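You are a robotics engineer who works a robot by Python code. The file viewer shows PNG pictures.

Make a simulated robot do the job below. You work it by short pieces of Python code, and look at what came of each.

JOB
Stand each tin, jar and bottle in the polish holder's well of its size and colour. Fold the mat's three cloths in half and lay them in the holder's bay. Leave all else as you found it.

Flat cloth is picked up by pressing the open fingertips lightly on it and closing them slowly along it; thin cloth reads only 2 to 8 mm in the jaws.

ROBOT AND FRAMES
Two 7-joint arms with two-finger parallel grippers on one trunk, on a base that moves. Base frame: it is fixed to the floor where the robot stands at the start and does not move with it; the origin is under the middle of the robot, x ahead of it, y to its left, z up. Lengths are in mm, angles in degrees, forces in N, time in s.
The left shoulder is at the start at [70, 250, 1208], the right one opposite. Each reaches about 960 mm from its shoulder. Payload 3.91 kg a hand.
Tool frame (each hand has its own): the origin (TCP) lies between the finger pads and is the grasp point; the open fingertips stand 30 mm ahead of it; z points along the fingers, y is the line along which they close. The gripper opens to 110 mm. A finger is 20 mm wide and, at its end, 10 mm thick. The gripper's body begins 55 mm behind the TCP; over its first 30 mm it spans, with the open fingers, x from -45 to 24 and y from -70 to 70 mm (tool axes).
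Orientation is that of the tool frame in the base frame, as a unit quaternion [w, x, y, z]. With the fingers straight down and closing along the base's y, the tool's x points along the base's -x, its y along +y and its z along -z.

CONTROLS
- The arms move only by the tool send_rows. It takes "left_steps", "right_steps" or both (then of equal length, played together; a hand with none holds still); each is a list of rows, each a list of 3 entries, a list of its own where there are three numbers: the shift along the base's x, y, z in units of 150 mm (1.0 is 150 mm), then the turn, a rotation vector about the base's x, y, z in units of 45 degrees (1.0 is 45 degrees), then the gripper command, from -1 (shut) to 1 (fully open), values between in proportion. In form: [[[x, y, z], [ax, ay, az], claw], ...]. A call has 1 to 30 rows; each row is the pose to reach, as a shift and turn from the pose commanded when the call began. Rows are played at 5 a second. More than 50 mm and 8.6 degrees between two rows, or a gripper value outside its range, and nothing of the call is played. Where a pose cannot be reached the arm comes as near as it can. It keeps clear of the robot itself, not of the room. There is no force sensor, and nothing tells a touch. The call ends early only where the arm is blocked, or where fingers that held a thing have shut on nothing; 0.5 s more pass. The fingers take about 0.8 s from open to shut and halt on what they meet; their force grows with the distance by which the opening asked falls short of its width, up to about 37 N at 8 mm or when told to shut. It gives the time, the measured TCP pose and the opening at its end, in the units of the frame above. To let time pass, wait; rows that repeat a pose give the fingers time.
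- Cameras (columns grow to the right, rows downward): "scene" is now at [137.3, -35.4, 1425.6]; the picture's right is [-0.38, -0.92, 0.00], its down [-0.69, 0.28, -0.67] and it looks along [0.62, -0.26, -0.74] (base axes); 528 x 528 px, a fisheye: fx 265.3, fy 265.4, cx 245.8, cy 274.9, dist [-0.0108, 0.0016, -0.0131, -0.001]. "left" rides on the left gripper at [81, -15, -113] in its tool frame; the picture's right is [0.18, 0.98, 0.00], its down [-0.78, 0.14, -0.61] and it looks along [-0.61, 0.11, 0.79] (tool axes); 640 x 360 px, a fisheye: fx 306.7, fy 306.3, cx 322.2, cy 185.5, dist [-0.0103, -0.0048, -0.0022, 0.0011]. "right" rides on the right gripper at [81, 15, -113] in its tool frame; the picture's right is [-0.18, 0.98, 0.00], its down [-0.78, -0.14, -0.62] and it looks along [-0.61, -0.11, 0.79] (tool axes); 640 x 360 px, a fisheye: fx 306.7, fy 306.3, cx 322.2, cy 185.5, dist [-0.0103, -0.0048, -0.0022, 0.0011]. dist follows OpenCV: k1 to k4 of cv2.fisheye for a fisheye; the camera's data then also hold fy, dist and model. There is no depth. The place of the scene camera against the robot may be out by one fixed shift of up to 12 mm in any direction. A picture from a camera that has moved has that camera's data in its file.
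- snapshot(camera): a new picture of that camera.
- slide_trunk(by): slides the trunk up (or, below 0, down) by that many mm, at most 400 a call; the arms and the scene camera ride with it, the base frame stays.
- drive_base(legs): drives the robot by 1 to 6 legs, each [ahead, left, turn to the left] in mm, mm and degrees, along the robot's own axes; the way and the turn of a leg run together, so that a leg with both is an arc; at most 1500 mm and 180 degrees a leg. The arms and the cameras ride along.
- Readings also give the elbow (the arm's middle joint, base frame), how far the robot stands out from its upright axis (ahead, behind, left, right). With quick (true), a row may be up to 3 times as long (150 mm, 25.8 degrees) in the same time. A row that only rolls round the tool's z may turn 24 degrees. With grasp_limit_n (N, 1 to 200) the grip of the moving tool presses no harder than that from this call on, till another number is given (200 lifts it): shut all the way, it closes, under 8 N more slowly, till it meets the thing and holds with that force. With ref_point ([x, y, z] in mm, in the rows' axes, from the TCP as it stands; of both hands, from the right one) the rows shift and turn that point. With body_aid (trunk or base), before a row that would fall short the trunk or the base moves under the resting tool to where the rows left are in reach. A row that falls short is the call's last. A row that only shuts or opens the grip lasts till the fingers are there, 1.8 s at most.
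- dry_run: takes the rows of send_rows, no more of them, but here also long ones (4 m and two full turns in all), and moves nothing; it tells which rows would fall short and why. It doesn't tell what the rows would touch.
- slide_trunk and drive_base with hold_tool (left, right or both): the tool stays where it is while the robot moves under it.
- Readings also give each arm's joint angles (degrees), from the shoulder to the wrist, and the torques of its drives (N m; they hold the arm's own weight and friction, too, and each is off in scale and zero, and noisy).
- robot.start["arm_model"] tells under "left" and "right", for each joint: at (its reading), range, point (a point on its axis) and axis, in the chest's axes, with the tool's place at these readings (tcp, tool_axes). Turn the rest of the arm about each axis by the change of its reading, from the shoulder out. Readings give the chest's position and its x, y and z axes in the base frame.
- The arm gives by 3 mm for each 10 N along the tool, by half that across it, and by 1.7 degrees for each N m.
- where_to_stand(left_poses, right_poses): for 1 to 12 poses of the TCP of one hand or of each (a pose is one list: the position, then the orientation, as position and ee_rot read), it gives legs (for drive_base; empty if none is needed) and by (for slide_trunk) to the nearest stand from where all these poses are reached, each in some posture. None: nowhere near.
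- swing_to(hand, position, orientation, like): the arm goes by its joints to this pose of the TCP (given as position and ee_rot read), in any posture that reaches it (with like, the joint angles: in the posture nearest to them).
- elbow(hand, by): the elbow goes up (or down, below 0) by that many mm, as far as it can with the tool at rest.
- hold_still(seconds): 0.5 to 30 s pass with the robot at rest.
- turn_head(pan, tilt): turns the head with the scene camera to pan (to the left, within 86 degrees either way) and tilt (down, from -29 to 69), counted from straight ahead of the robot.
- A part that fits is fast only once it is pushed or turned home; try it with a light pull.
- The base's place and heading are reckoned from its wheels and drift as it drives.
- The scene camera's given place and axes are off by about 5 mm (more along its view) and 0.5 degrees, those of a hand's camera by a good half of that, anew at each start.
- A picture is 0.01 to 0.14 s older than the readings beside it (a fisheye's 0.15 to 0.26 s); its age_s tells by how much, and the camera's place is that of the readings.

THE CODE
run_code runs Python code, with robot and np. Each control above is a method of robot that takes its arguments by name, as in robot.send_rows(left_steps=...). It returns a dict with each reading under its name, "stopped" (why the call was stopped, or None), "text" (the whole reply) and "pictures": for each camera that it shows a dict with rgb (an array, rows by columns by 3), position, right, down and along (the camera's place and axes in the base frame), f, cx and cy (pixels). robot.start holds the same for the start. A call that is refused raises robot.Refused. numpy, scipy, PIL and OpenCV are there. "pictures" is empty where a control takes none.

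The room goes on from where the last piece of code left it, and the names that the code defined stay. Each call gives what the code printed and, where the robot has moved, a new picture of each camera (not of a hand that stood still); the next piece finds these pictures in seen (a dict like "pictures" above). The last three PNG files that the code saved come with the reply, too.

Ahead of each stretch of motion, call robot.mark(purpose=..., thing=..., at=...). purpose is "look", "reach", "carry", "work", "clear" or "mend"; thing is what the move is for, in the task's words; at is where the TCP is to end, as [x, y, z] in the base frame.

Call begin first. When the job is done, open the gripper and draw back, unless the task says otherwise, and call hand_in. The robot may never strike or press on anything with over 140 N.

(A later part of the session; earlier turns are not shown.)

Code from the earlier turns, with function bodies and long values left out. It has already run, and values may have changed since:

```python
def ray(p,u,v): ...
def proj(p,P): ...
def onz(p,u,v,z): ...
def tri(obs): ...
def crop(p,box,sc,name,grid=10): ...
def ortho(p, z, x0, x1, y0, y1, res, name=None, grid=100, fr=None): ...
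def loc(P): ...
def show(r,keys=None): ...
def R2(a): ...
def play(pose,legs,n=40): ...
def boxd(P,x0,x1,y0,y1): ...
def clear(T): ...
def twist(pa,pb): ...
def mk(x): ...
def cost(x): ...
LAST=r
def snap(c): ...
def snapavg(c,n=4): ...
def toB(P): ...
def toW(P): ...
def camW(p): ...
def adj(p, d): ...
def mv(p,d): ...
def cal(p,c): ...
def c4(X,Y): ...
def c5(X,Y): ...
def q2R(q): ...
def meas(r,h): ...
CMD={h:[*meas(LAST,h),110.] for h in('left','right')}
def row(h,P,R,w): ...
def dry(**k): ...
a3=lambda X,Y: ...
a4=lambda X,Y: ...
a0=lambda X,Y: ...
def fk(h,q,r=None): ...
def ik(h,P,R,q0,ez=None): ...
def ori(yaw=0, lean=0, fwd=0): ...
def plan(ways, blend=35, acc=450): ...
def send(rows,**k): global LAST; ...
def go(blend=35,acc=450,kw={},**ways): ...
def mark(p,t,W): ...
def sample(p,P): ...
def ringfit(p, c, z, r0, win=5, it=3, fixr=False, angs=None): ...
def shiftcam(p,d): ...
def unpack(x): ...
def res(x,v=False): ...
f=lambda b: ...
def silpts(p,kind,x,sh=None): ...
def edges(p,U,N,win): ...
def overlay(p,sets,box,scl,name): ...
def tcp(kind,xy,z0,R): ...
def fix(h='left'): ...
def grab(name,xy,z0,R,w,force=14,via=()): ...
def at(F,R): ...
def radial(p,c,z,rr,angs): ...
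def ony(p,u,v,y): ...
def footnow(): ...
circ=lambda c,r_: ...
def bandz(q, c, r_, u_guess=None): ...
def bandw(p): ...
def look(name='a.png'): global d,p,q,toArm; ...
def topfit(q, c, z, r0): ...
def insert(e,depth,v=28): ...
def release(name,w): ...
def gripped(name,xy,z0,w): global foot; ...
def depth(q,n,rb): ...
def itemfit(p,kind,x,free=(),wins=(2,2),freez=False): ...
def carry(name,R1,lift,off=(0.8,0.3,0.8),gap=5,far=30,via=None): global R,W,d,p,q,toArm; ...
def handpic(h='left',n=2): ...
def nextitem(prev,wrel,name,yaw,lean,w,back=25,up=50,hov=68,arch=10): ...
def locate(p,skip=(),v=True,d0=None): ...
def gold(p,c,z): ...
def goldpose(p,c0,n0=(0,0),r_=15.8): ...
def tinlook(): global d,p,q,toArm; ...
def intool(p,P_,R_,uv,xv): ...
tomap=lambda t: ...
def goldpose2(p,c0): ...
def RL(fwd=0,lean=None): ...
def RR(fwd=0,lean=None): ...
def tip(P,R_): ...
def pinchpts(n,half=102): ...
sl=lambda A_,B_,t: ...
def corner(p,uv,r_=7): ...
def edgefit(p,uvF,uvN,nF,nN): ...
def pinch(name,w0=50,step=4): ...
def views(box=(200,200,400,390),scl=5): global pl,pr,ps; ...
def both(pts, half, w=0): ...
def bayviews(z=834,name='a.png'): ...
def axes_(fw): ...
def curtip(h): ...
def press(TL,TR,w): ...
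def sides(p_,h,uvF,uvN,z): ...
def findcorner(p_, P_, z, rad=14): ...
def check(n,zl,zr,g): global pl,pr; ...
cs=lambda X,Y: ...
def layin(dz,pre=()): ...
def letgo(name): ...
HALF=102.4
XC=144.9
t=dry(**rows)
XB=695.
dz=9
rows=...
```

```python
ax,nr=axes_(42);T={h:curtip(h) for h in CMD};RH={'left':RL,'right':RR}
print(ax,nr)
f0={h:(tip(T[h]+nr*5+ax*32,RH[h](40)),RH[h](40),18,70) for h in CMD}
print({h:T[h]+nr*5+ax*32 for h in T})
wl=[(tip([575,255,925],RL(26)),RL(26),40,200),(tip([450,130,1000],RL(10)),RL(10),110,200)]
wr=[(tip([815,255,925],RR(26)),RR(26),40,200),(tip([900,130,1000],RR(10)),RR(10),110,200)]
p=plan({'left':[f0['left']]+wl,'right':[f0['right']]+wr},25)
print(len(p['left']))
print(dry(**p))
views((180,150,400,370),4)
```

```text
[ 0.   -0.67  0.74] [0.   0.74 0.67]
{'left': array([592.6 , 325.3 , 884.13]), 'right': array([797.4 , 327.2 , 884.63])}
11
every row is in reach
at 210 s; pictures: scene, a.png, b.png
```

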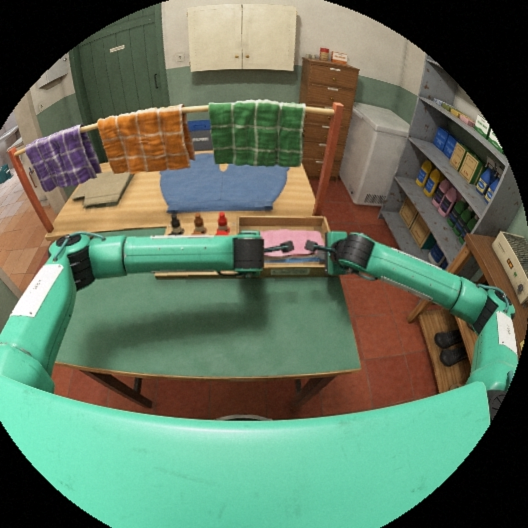

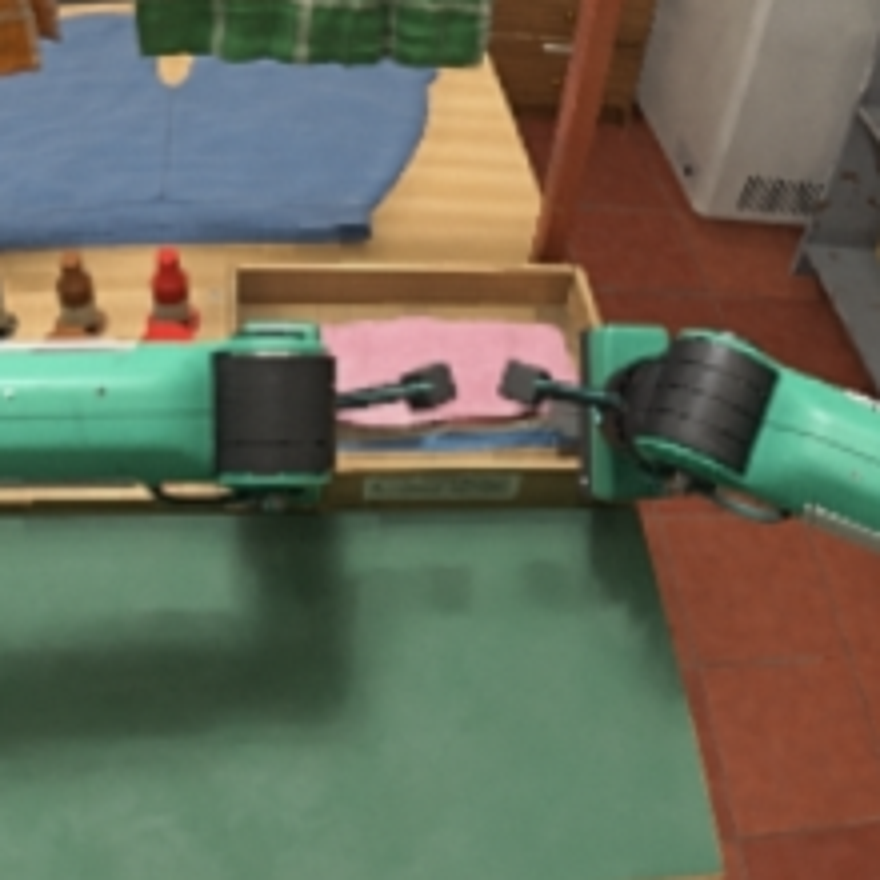

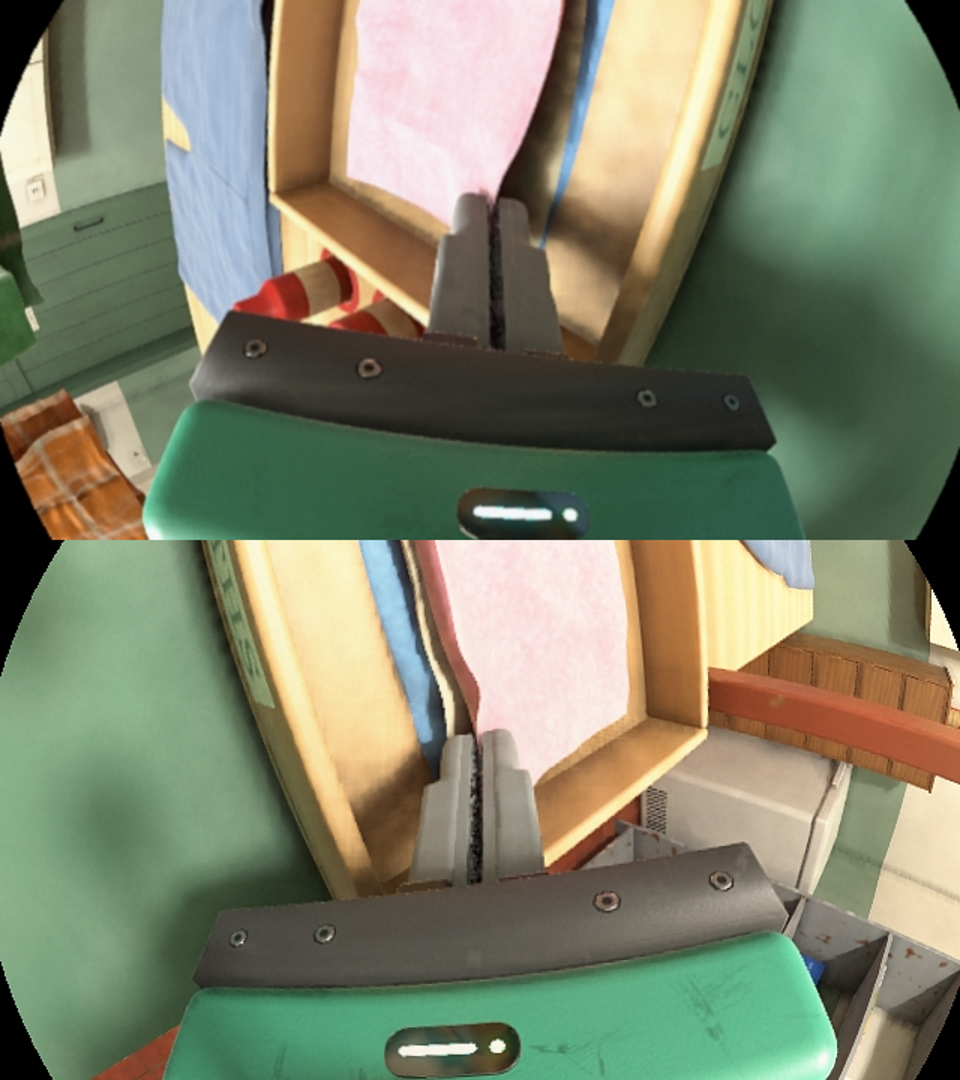

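```python
first=letgo('pink cloth')
mark('clear','pink cloth',wl[-1][0])
r=go(left=[first['left']]+wl,right=[first['right']]+wr,blend=25)
print(LAST['text'] if isinstance(LAST,dict) and 'text' in LAST else r)
views((150,190,350,300),6)
bayviews(845,'d.png')
```

```text
left 2 rows; at [588.76 326.05 881.6 ] err [-0.7   0.04 -0.25] ang 0.3 width 18.2 q [71, 17, -94, 96, -152, 73, -1]
right 2 rows; at [799.73 326.78 883.  ] err [-0.8  -1.13  0.65] ang 0.3 width 18.2 q [58, 52, -78, 108, -148, 57, -25]
left 11 rows; at [ 445.26  124.5  1029.3 ] err [-1.61 -0.32 -0.08] ang 0.2 width 109.8 q [78, 40, -76, 132, -103, 95, -1]
right 11 rows; at [ 902.32  123.32 1030.2 ] err [-0.81 -1.5   0.82] ang 0.3 width 109.8 q [71, 79, -67, 131, -94, 84, -41]
clock: 213.7
left_position: [1064.7, -353.7, 1029.3]
left_ee_rot: [-0.082, 0.991, -0.088, 0.06]
left_width: 109.8
left_joint angles: [78.2, 40.3, -75.7, 131.6, -102.6, 94.7, -1.2]
left_joint torques: [21.71, 1.76, 7.49, 0.0, -0.36, -0.39, 0.22]
left_elbow: [677.2, -340.1, 1147.9]
right_position: [1515.3, -430.3, 1030.2]
right_ee_rot: [-0.043, 0.076, 0.992, 0.091]
right_width: 109.8
right_joint angles: [70.6, 79.0, -67.0, 130.6, -94.1, 84.4, -40.8]
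right_joint torques: [11.64, 5.83, 8.67, 0.6, -0.09, -0.16, 0.18]
right_elbow: [1750.9, -762.9, 1184.0]
left joints allow a turn about the tool's z of: [170.0, -180.0]
right joints allow a turn about the tool's z of: [210.0, -130.0]
trunk travel left (down, up): [-643.0, 297.0]
robot x, y, heading: [1096.4, -804.1, 79.7]
stands out: [510.0, 290.0, 570.0, 720.0]
chest position: [1094.7, -802.0, 1207.8]
chest axes: [[0.1815, 0.9834, -0.0031], [-0.9834, 0.1815, 0.0007], [0.0013, 0.0029, 1.0]]
head pan, tilt: [-0.1, 52.0]
at 214 s; pictures: scene, right, left, b.png, c.png, d.png
```

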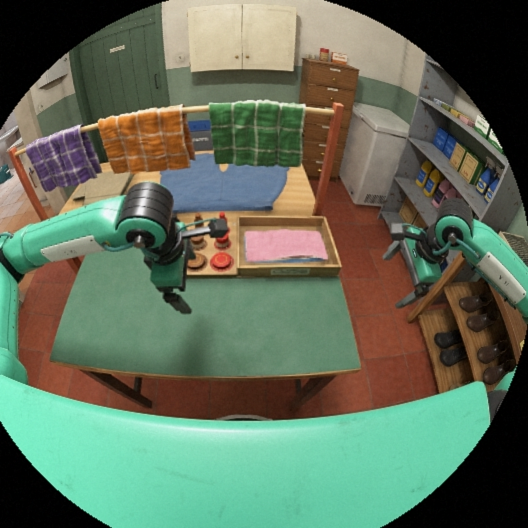

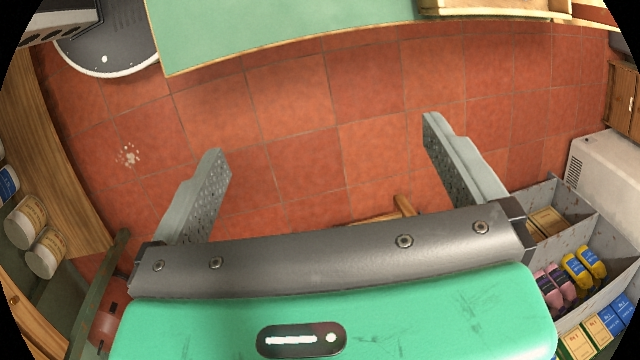

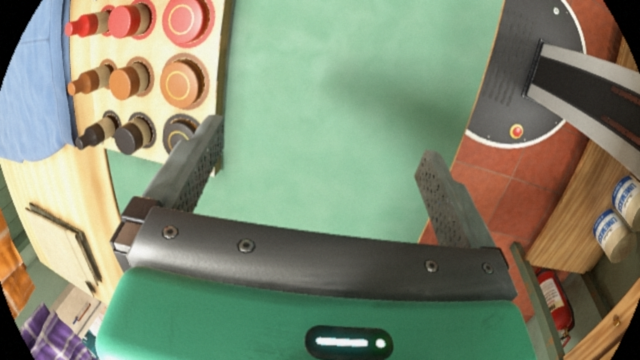

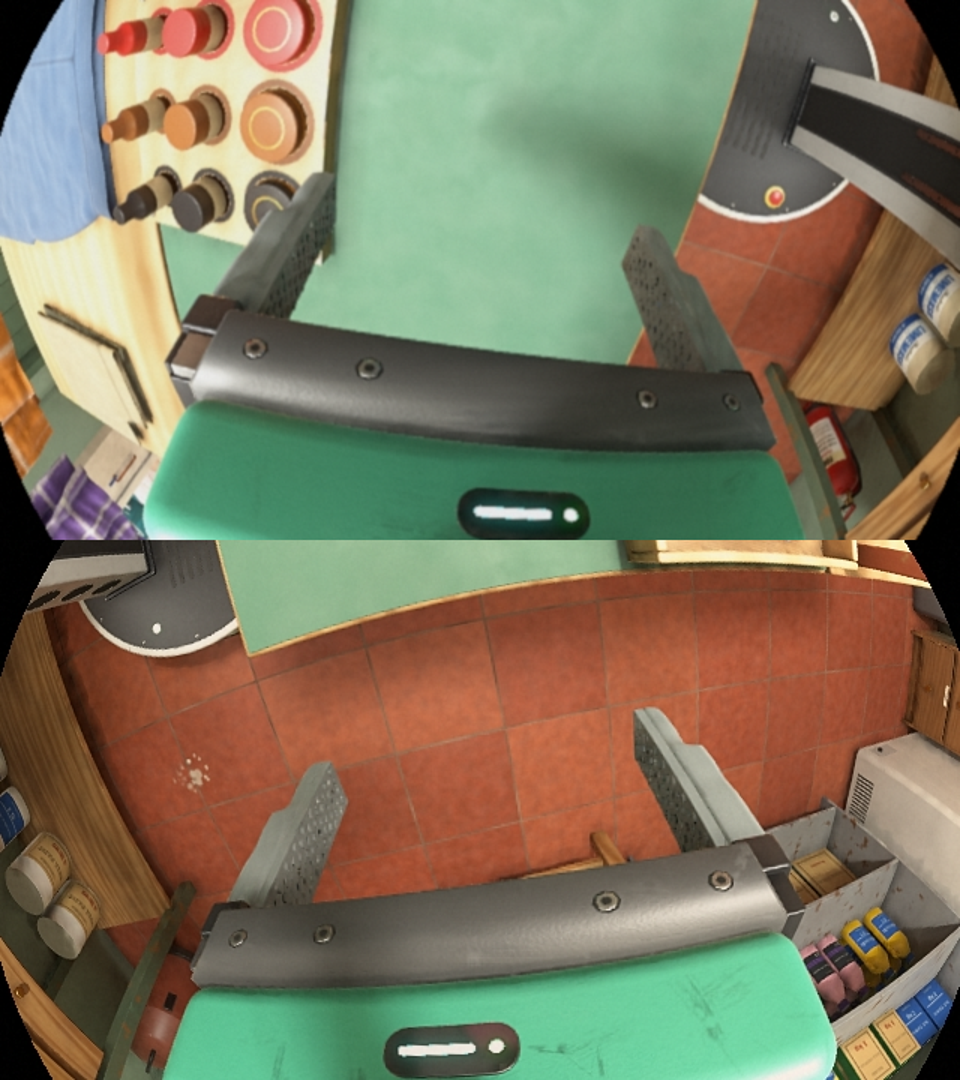

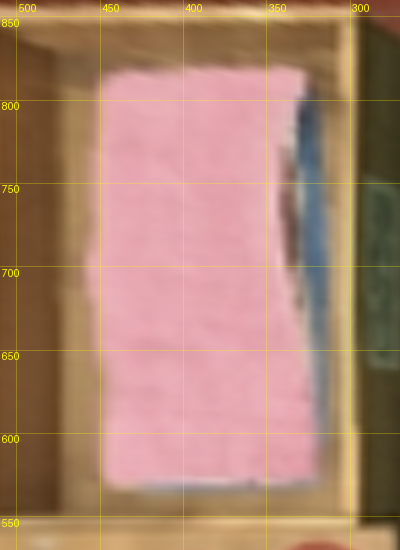

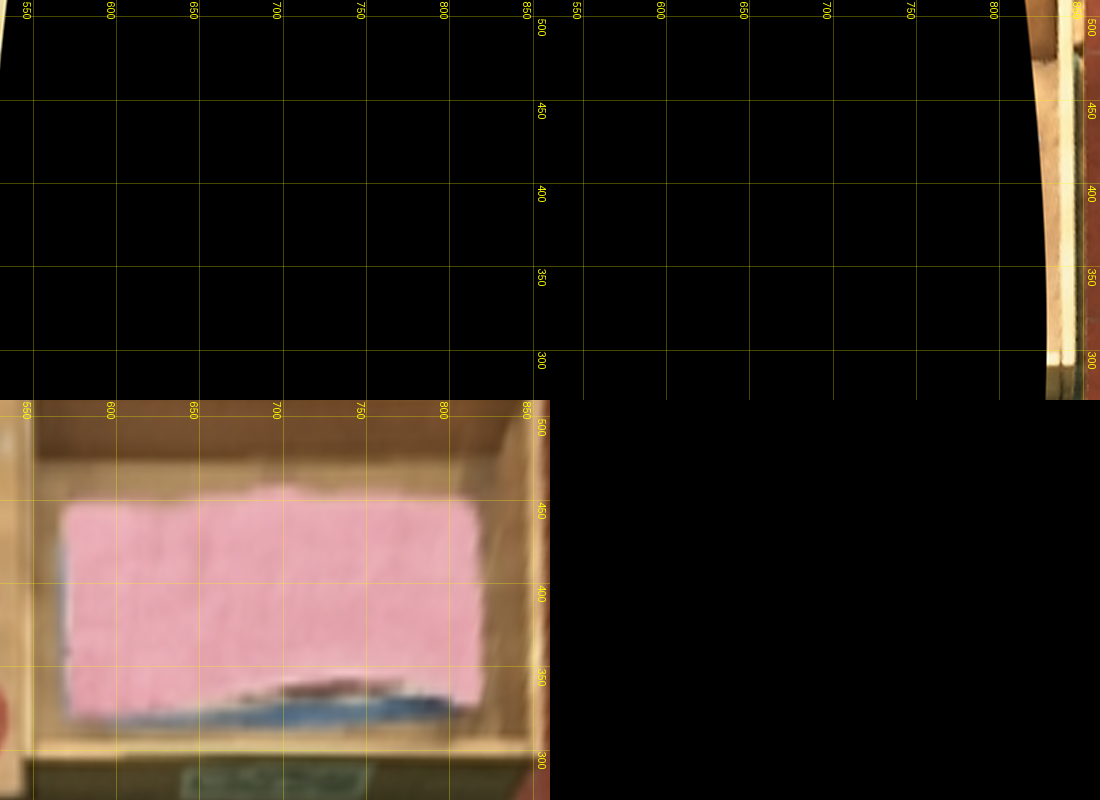

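```python
ps=cal(snapavg('scene'),'scene')
crop(ps,(190,200,350,290),7,'a.png',0)
pl=handpic('left')
crop(pl,(50,0,250,190),5,'b.png',0)
crop(ps,(0,80,360,260),3,'c.png',0)
```

```text
at 214 s; pictures: a.png, b.png, c.png
```

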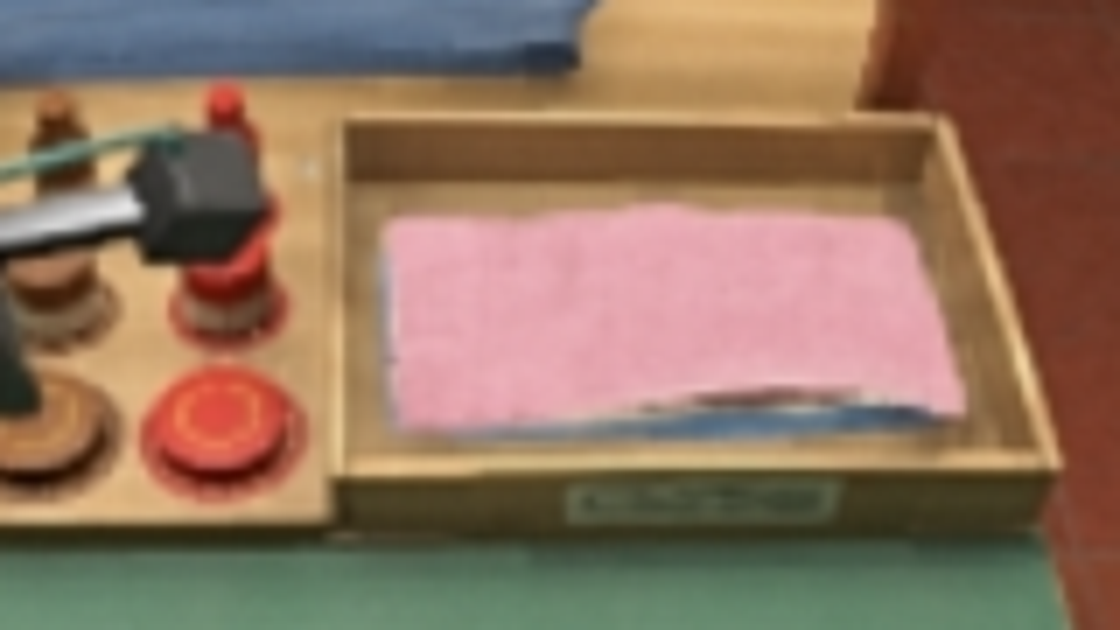

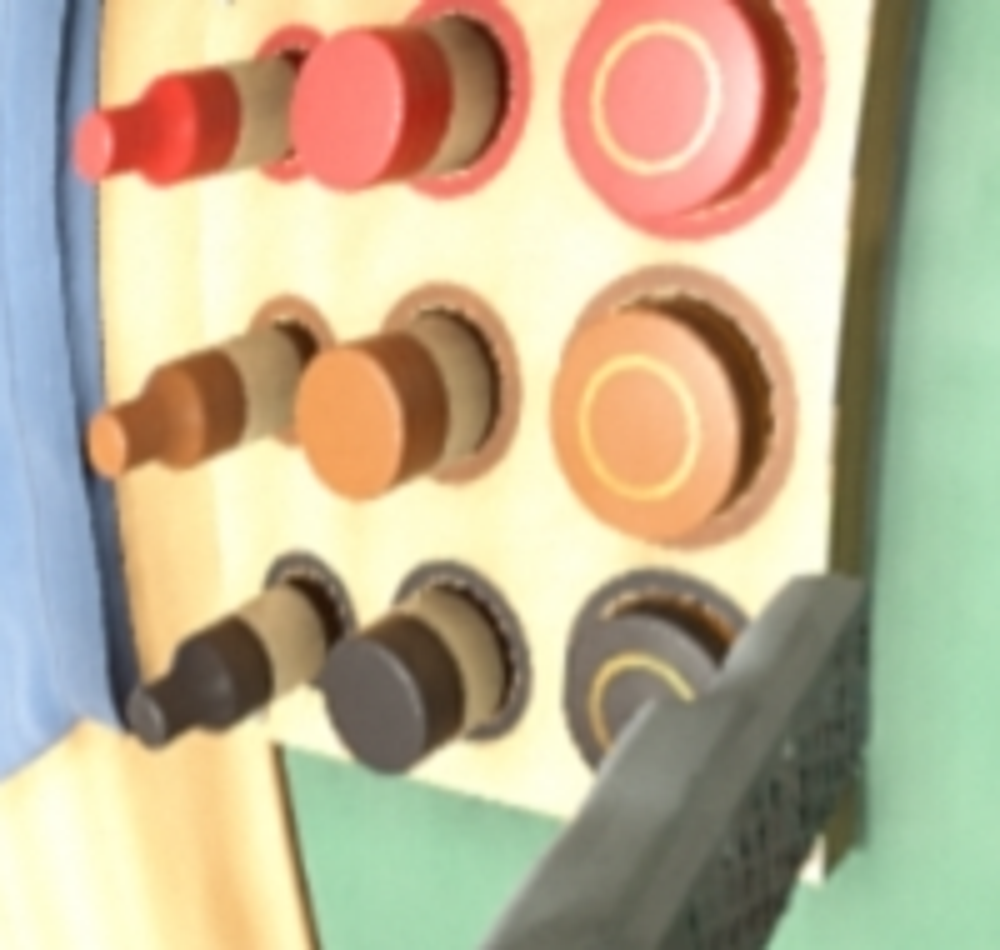

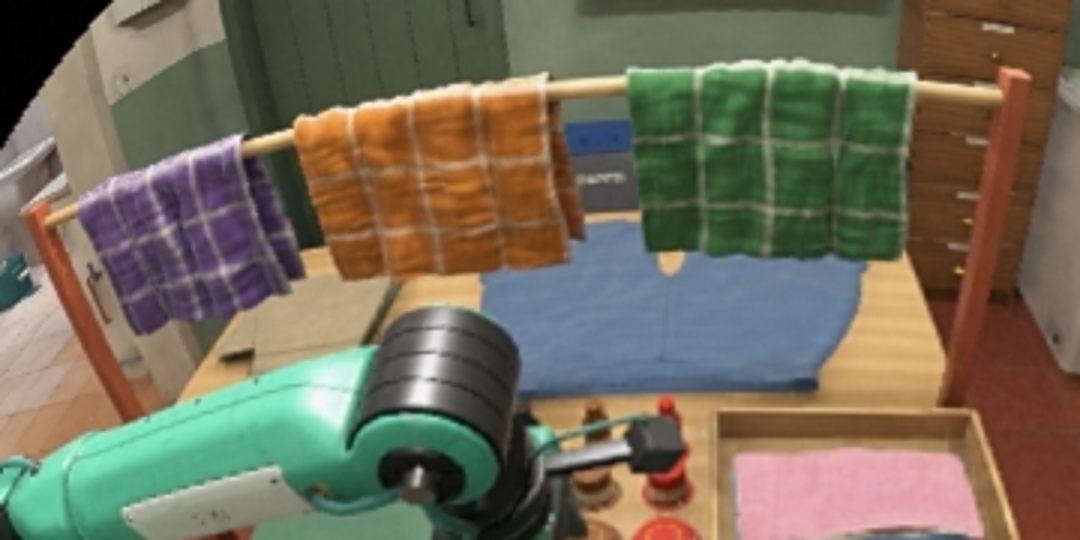

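Request:
hand_in()

```text
Handed in.
```

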